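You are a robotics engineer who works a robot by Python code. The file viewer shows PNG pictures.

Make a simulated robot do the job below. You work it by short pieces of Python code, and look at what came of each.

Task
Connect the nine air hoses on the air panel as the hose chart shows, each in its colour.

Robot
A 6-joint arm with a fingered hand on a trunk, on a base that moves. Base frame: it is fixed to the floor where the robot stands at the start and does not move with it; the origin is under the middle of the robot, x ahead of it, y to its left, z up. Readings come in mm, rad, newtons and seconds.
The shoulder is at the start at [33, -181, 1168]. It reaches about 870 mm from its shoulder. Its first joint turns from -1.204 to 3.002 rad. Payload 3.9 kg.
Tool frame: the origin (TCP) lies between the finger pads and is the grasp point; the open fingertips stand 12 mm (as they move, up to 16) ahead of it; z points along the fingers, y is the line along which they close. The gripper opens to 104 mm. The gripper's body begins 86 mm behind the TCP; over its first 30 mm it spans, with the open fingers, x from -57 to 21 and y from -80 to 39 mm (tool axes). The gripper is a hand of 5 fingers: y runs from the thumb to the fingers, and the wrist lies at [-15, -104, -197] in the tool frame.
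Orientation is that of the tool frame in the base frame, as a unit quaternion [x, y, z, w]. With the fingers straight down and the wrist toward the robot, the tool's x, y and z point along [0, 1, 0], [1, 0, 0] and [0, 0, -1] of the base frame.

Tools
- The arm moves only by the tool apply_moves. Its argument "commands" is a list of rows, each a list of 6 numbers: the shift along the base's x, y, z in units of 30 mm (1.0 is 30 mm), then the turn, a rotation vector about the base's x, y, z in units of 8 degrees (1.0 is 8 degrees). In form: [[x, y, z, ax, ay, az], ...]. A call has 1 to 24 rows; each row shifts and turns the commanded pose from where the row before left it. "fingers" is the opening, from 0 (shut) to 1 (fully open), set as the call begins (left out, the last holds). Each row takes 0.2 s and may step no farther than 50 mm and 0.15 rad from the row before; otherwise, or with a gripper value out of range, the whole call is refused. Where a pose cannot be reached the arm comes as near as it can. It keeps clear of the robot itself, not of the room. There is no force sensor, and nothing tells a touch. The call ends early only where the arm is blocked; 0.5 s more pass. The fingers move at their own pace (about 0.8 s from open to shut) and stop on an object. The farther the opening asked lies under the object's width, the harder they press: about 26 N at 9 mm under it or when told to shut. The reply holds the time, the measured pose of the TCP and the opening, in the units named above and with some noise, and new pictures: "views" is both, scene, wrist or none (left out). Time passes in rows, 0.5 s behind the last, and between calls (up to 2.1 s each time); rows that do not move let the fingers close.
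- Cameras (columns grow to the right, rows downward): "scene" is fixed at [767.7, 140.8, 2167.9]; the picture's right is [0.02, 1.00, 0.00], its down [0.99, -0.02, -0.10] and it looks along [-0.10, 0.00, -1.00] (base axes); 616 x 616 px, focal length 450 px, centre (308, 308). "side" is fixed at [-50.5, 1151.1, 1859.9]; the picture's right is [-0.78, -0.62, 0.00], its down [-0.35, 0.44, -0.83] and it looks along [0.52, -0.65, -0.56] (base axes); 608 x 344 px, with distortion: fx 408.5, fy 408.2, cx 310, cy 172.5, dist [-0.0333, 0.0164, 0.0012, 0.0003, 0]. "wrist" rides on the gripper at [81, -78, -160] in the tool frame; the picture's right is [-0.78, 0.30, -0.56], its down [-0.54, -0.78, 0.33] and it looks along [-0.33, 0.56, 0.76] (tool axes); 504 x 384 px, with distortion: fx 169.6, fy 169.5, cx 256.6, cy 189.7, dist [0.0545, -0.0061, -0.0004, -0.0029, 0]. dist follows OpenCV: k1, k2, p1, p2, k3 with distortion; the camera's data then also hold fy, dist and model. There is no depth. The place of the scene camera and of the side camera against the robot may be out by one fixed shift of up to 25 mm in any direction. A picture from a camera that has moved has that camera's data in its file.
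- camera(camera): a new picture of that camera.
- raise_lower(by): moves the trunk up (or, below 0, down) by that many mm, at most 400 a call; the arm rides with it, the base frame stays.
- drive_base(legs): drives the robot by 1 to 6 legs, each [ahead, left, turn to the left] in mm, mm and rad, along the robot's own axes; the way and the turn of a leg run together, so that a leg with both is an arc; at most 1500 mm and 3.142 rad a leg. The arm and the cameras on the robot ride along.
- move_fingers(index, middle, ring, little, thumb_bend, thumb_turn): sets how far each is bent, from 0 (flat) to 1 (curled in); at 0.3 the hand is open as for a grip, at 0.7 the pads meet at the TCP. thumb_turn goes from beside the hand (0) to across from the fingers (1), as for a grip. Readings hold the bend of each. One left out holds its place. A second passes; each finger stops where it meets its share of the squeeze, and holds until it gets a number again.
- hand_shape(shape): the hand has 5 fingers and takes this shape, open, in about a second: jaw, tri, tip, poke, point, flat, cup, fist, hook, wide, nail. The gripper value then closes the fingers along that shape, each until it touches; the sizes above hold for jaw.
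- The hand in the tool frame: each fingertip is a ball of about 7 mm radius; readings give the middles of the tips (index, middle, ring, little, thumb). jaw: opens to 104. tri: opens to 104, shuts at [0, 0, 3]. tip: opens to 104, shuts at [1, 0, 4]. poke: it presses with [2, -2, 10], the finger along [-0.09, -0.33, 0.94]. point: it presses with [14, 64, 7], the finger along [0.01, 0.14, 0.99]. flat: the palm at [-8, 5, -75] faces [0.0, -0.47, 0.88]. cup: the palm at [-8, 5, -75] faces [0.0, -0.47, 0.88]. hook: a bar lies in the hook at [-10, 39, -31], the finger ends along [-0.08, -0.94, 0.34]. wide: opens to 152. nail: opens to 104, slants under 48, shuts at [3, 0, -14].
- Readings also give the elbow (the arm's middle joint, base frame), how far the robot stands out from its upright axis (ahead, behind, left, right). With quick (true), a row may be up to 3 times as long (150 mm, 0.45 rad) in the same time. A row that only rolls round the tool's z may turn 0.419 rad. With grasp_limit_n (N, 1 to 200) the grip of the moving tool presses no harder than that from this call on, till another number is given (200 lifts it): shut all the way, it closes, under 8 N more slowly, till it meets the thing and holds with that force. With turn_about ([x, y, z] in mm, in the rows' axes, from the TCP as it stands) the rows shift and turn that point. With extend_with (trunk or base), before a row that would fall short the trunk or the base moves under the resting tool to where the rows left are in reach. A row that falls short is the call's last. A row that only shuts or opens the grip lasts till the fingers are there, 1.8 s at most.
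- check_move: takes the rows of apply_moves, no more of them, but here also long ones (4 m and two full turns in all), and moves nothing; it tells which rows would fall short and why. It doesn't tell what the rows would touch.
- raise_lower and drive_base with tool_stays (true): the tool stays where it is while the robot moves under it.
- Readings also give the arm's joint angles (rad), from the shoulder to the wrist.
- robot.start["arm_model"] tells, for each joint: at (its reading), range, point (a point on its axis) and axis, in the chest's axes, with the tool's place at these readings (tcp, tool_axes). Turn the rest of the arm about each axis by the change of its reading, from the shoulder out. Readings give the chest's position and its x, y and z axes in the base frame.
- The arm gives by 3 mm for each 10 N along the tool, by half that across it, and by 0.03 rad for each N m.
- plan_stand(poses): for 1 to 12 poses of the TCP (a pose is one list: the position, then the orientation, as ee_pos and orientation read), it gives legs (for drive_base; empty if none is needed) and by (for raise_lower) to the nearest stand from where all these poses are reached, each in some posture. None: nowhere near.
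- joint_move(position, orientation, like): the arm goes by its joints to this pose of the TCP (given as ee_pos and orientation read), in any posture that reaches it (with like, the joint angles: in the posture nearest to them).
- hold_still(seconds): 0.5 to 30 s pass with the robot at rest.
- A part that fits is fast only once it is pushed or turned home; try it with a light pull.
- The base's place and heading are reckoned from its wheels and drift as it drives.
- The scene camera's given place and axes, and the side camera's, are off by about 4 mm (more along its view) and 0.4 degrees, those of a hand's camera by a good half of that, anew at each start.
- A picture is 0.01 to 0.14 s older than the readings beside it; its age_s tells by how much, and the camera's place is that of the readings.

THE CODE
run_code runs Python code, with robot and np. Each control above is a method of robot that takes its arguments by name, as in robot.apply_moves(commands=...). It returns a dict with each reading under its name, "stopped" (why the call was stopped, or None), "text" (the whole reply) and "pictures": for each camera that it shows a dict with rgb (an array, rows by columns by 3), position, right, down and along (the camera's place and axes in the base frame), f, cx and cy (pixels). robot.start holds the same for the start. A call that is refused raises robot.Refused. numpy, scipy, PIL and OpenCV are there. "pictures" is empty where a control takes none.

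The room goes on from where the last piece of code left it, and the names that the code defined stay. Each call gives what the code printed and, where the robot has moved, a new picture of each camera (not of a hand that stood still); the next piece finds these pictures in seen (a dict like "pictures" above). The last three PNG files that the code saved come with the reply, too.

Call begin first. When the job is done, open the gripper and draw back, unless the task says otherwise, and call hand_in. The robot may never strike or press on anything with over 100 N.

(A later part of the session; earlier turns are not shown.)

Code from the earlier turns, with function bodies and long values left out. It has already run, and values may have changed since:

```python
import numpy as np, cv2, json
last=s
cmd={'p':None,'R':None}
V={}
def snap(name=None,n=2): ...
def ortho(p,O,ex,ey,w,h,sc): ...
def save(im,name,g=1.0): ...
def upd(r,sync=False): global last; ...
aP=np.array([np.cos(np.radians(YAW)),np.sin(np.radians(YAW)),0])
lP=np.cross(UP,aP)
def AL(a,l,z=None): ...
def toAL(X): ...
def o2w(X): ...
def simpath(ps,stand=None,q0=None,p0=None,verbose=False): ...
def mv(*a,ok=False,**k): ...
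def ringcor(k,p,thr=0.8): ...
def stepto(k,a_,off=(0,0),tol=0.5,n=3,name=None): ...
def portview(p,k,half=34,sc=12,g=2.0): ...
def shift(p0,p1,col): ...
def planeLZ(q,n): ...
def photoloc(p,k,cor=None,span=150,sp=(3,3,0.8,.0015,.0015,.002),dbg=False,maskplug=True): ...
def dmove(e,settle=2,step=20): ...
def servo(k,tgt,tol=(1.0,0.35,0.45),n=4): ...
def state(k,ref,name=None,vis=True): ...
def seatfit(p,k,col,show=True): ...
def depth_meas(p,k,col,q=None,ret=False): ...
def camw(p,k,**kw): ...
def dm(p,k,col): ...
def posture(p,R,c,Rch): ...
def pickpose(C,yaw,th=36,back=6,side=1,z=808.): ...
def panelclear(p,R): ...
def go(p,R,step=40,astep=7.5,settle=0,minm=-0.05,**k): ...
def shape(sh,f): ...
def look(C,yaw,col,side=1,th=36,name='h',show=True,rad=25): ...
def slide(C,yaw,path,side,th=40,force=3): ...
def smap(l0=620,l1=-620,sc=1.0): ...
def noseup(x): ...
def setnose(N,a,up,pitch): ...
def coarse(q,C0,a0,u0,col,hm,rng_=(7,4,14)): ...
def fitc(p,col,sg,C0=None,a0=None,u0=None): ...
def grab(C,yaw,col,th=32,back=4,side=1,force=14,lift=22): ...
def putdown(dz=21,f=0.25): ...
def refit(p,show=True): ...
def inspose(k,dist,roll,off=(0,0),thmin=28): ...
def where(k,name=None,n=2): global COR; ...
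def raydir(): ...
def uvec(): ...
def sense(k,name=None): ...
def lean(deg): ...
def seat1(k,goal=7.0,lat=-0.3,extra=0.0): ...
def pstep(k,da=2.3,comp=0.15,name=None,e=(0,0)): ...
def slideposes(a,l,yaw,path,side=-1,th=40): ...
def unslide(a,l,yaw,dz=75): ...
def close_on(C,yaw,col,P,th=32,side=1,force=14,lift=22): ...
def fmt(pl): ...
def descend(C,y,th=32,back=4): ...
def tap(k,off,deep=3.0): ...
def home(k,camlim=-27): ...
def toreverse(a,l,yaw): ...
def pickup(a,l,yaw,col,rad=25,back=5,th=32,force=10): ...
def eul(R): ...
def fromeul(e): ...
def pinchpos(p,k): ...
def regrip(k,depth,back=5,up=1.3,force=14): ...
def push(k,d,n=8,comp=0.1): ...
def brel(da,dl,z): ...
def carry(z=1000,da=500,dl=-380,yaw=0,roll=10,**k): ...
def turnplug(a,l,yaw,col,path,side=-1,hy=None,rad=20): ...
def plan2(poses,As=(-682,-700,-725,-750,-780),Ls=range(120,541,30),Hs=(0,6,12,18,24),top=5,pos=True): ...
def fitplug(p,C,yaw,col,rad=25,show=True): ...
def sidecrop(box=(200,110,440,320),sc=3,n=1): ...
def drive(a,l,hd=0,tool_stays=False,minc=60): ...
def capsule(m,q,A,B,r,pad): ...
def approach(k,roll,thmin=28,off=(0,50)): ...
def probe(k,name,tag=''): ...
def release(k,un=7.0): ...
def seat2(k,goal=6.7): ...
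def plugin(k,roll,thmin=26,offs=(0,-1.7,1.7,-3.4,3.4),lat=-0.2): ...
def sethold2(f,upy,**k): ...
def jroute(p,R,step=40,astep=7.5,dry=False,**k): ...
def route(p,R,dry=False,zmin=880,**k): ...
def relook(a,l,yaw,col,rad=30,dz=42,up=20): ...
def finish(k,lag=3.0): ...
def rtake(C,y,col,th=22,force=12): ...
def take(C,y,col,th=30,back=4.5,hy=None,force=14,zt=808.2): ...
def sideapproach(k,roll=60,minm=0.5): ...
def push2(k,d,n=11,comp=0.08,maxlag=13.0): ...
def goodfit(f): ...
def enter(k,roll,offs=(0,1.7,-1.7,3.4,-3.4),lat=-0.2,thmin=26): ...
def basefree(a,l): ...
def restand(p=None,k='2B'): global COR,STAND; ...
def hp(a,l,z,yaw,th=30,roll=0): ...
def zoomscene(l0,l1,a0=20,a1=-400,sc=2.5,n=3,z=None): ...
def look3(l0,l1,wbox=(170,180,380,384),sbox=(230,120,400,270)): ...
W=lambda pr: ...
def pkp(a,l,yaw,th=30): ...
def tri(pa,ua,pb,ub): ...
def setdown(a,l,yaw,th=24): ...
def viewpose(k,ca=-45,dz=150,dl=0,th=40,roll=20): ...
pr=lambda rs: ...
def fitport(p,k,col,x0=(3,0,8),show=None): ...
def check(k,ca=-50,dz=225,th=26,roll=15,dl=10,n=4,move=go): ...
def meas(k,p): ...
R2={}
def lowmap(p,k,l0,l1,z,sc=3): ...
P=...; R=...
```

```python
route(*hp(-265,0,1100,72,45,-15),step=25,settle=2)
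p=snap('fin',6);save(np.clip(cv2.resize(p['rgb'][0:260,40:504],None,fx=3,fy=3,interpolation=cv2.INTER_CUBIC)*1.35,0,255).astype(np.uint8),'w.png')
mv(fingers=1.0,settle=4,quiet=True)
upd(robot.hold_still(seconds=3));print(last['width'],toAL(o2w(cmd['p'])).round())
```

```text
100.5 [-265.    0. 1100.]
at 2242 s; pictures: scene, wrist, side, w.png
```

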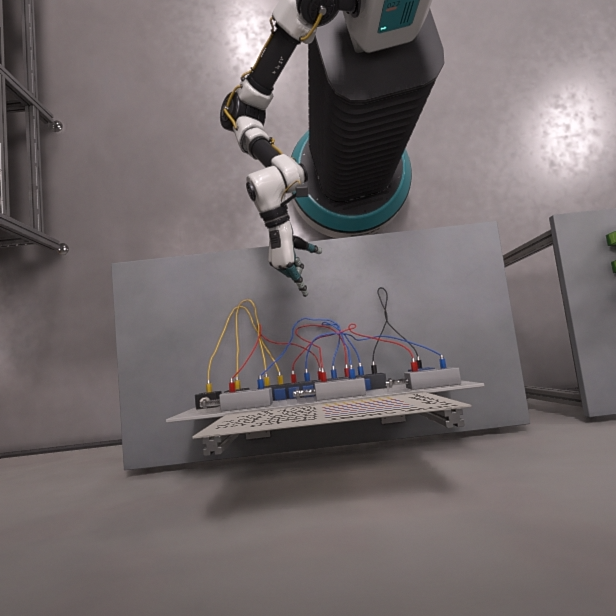

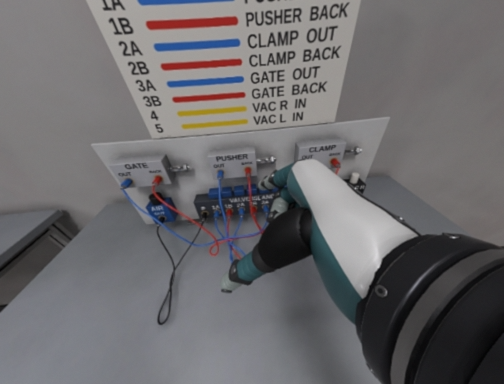

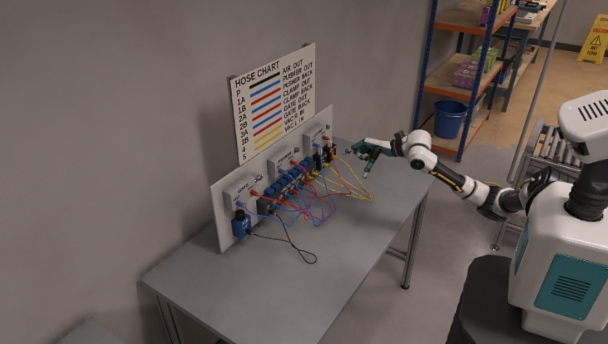

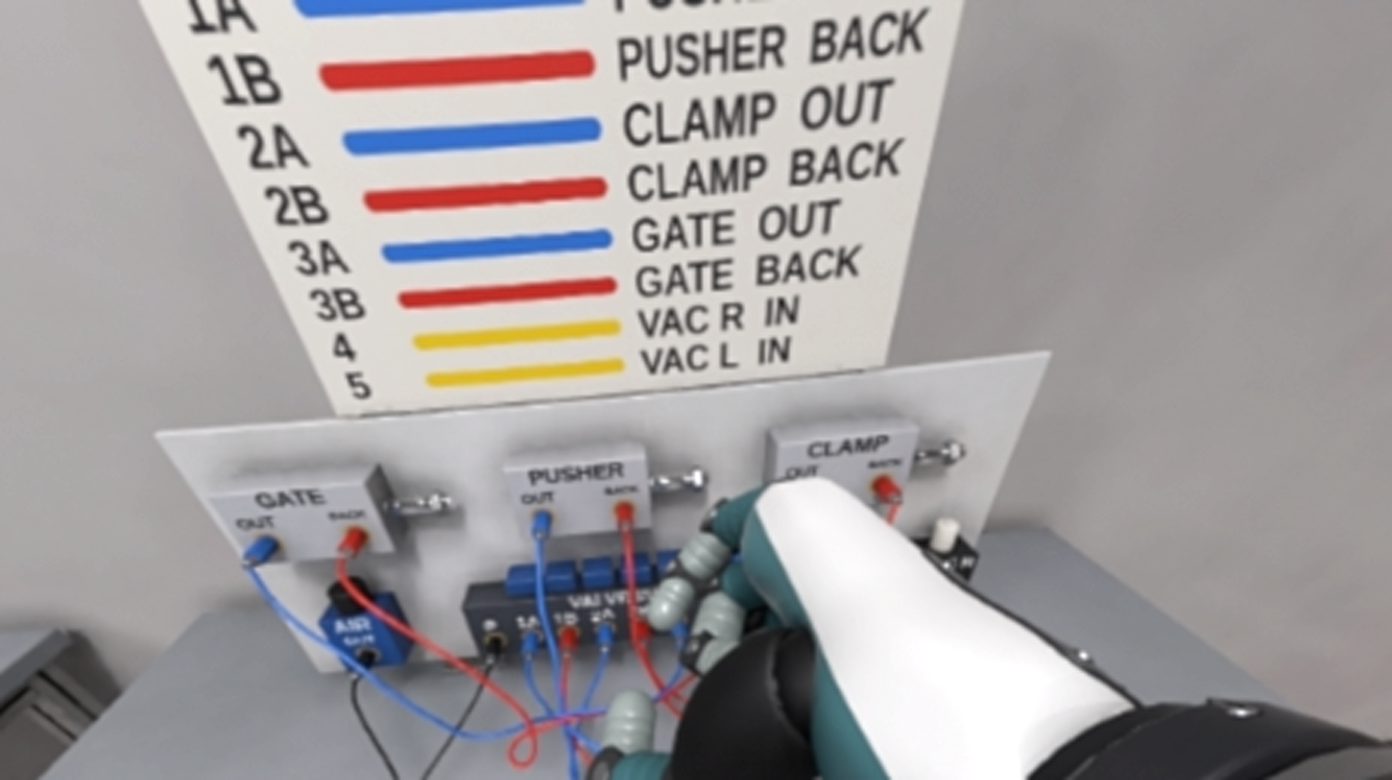

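Request:
hand_in()

```text
Handed in.
```

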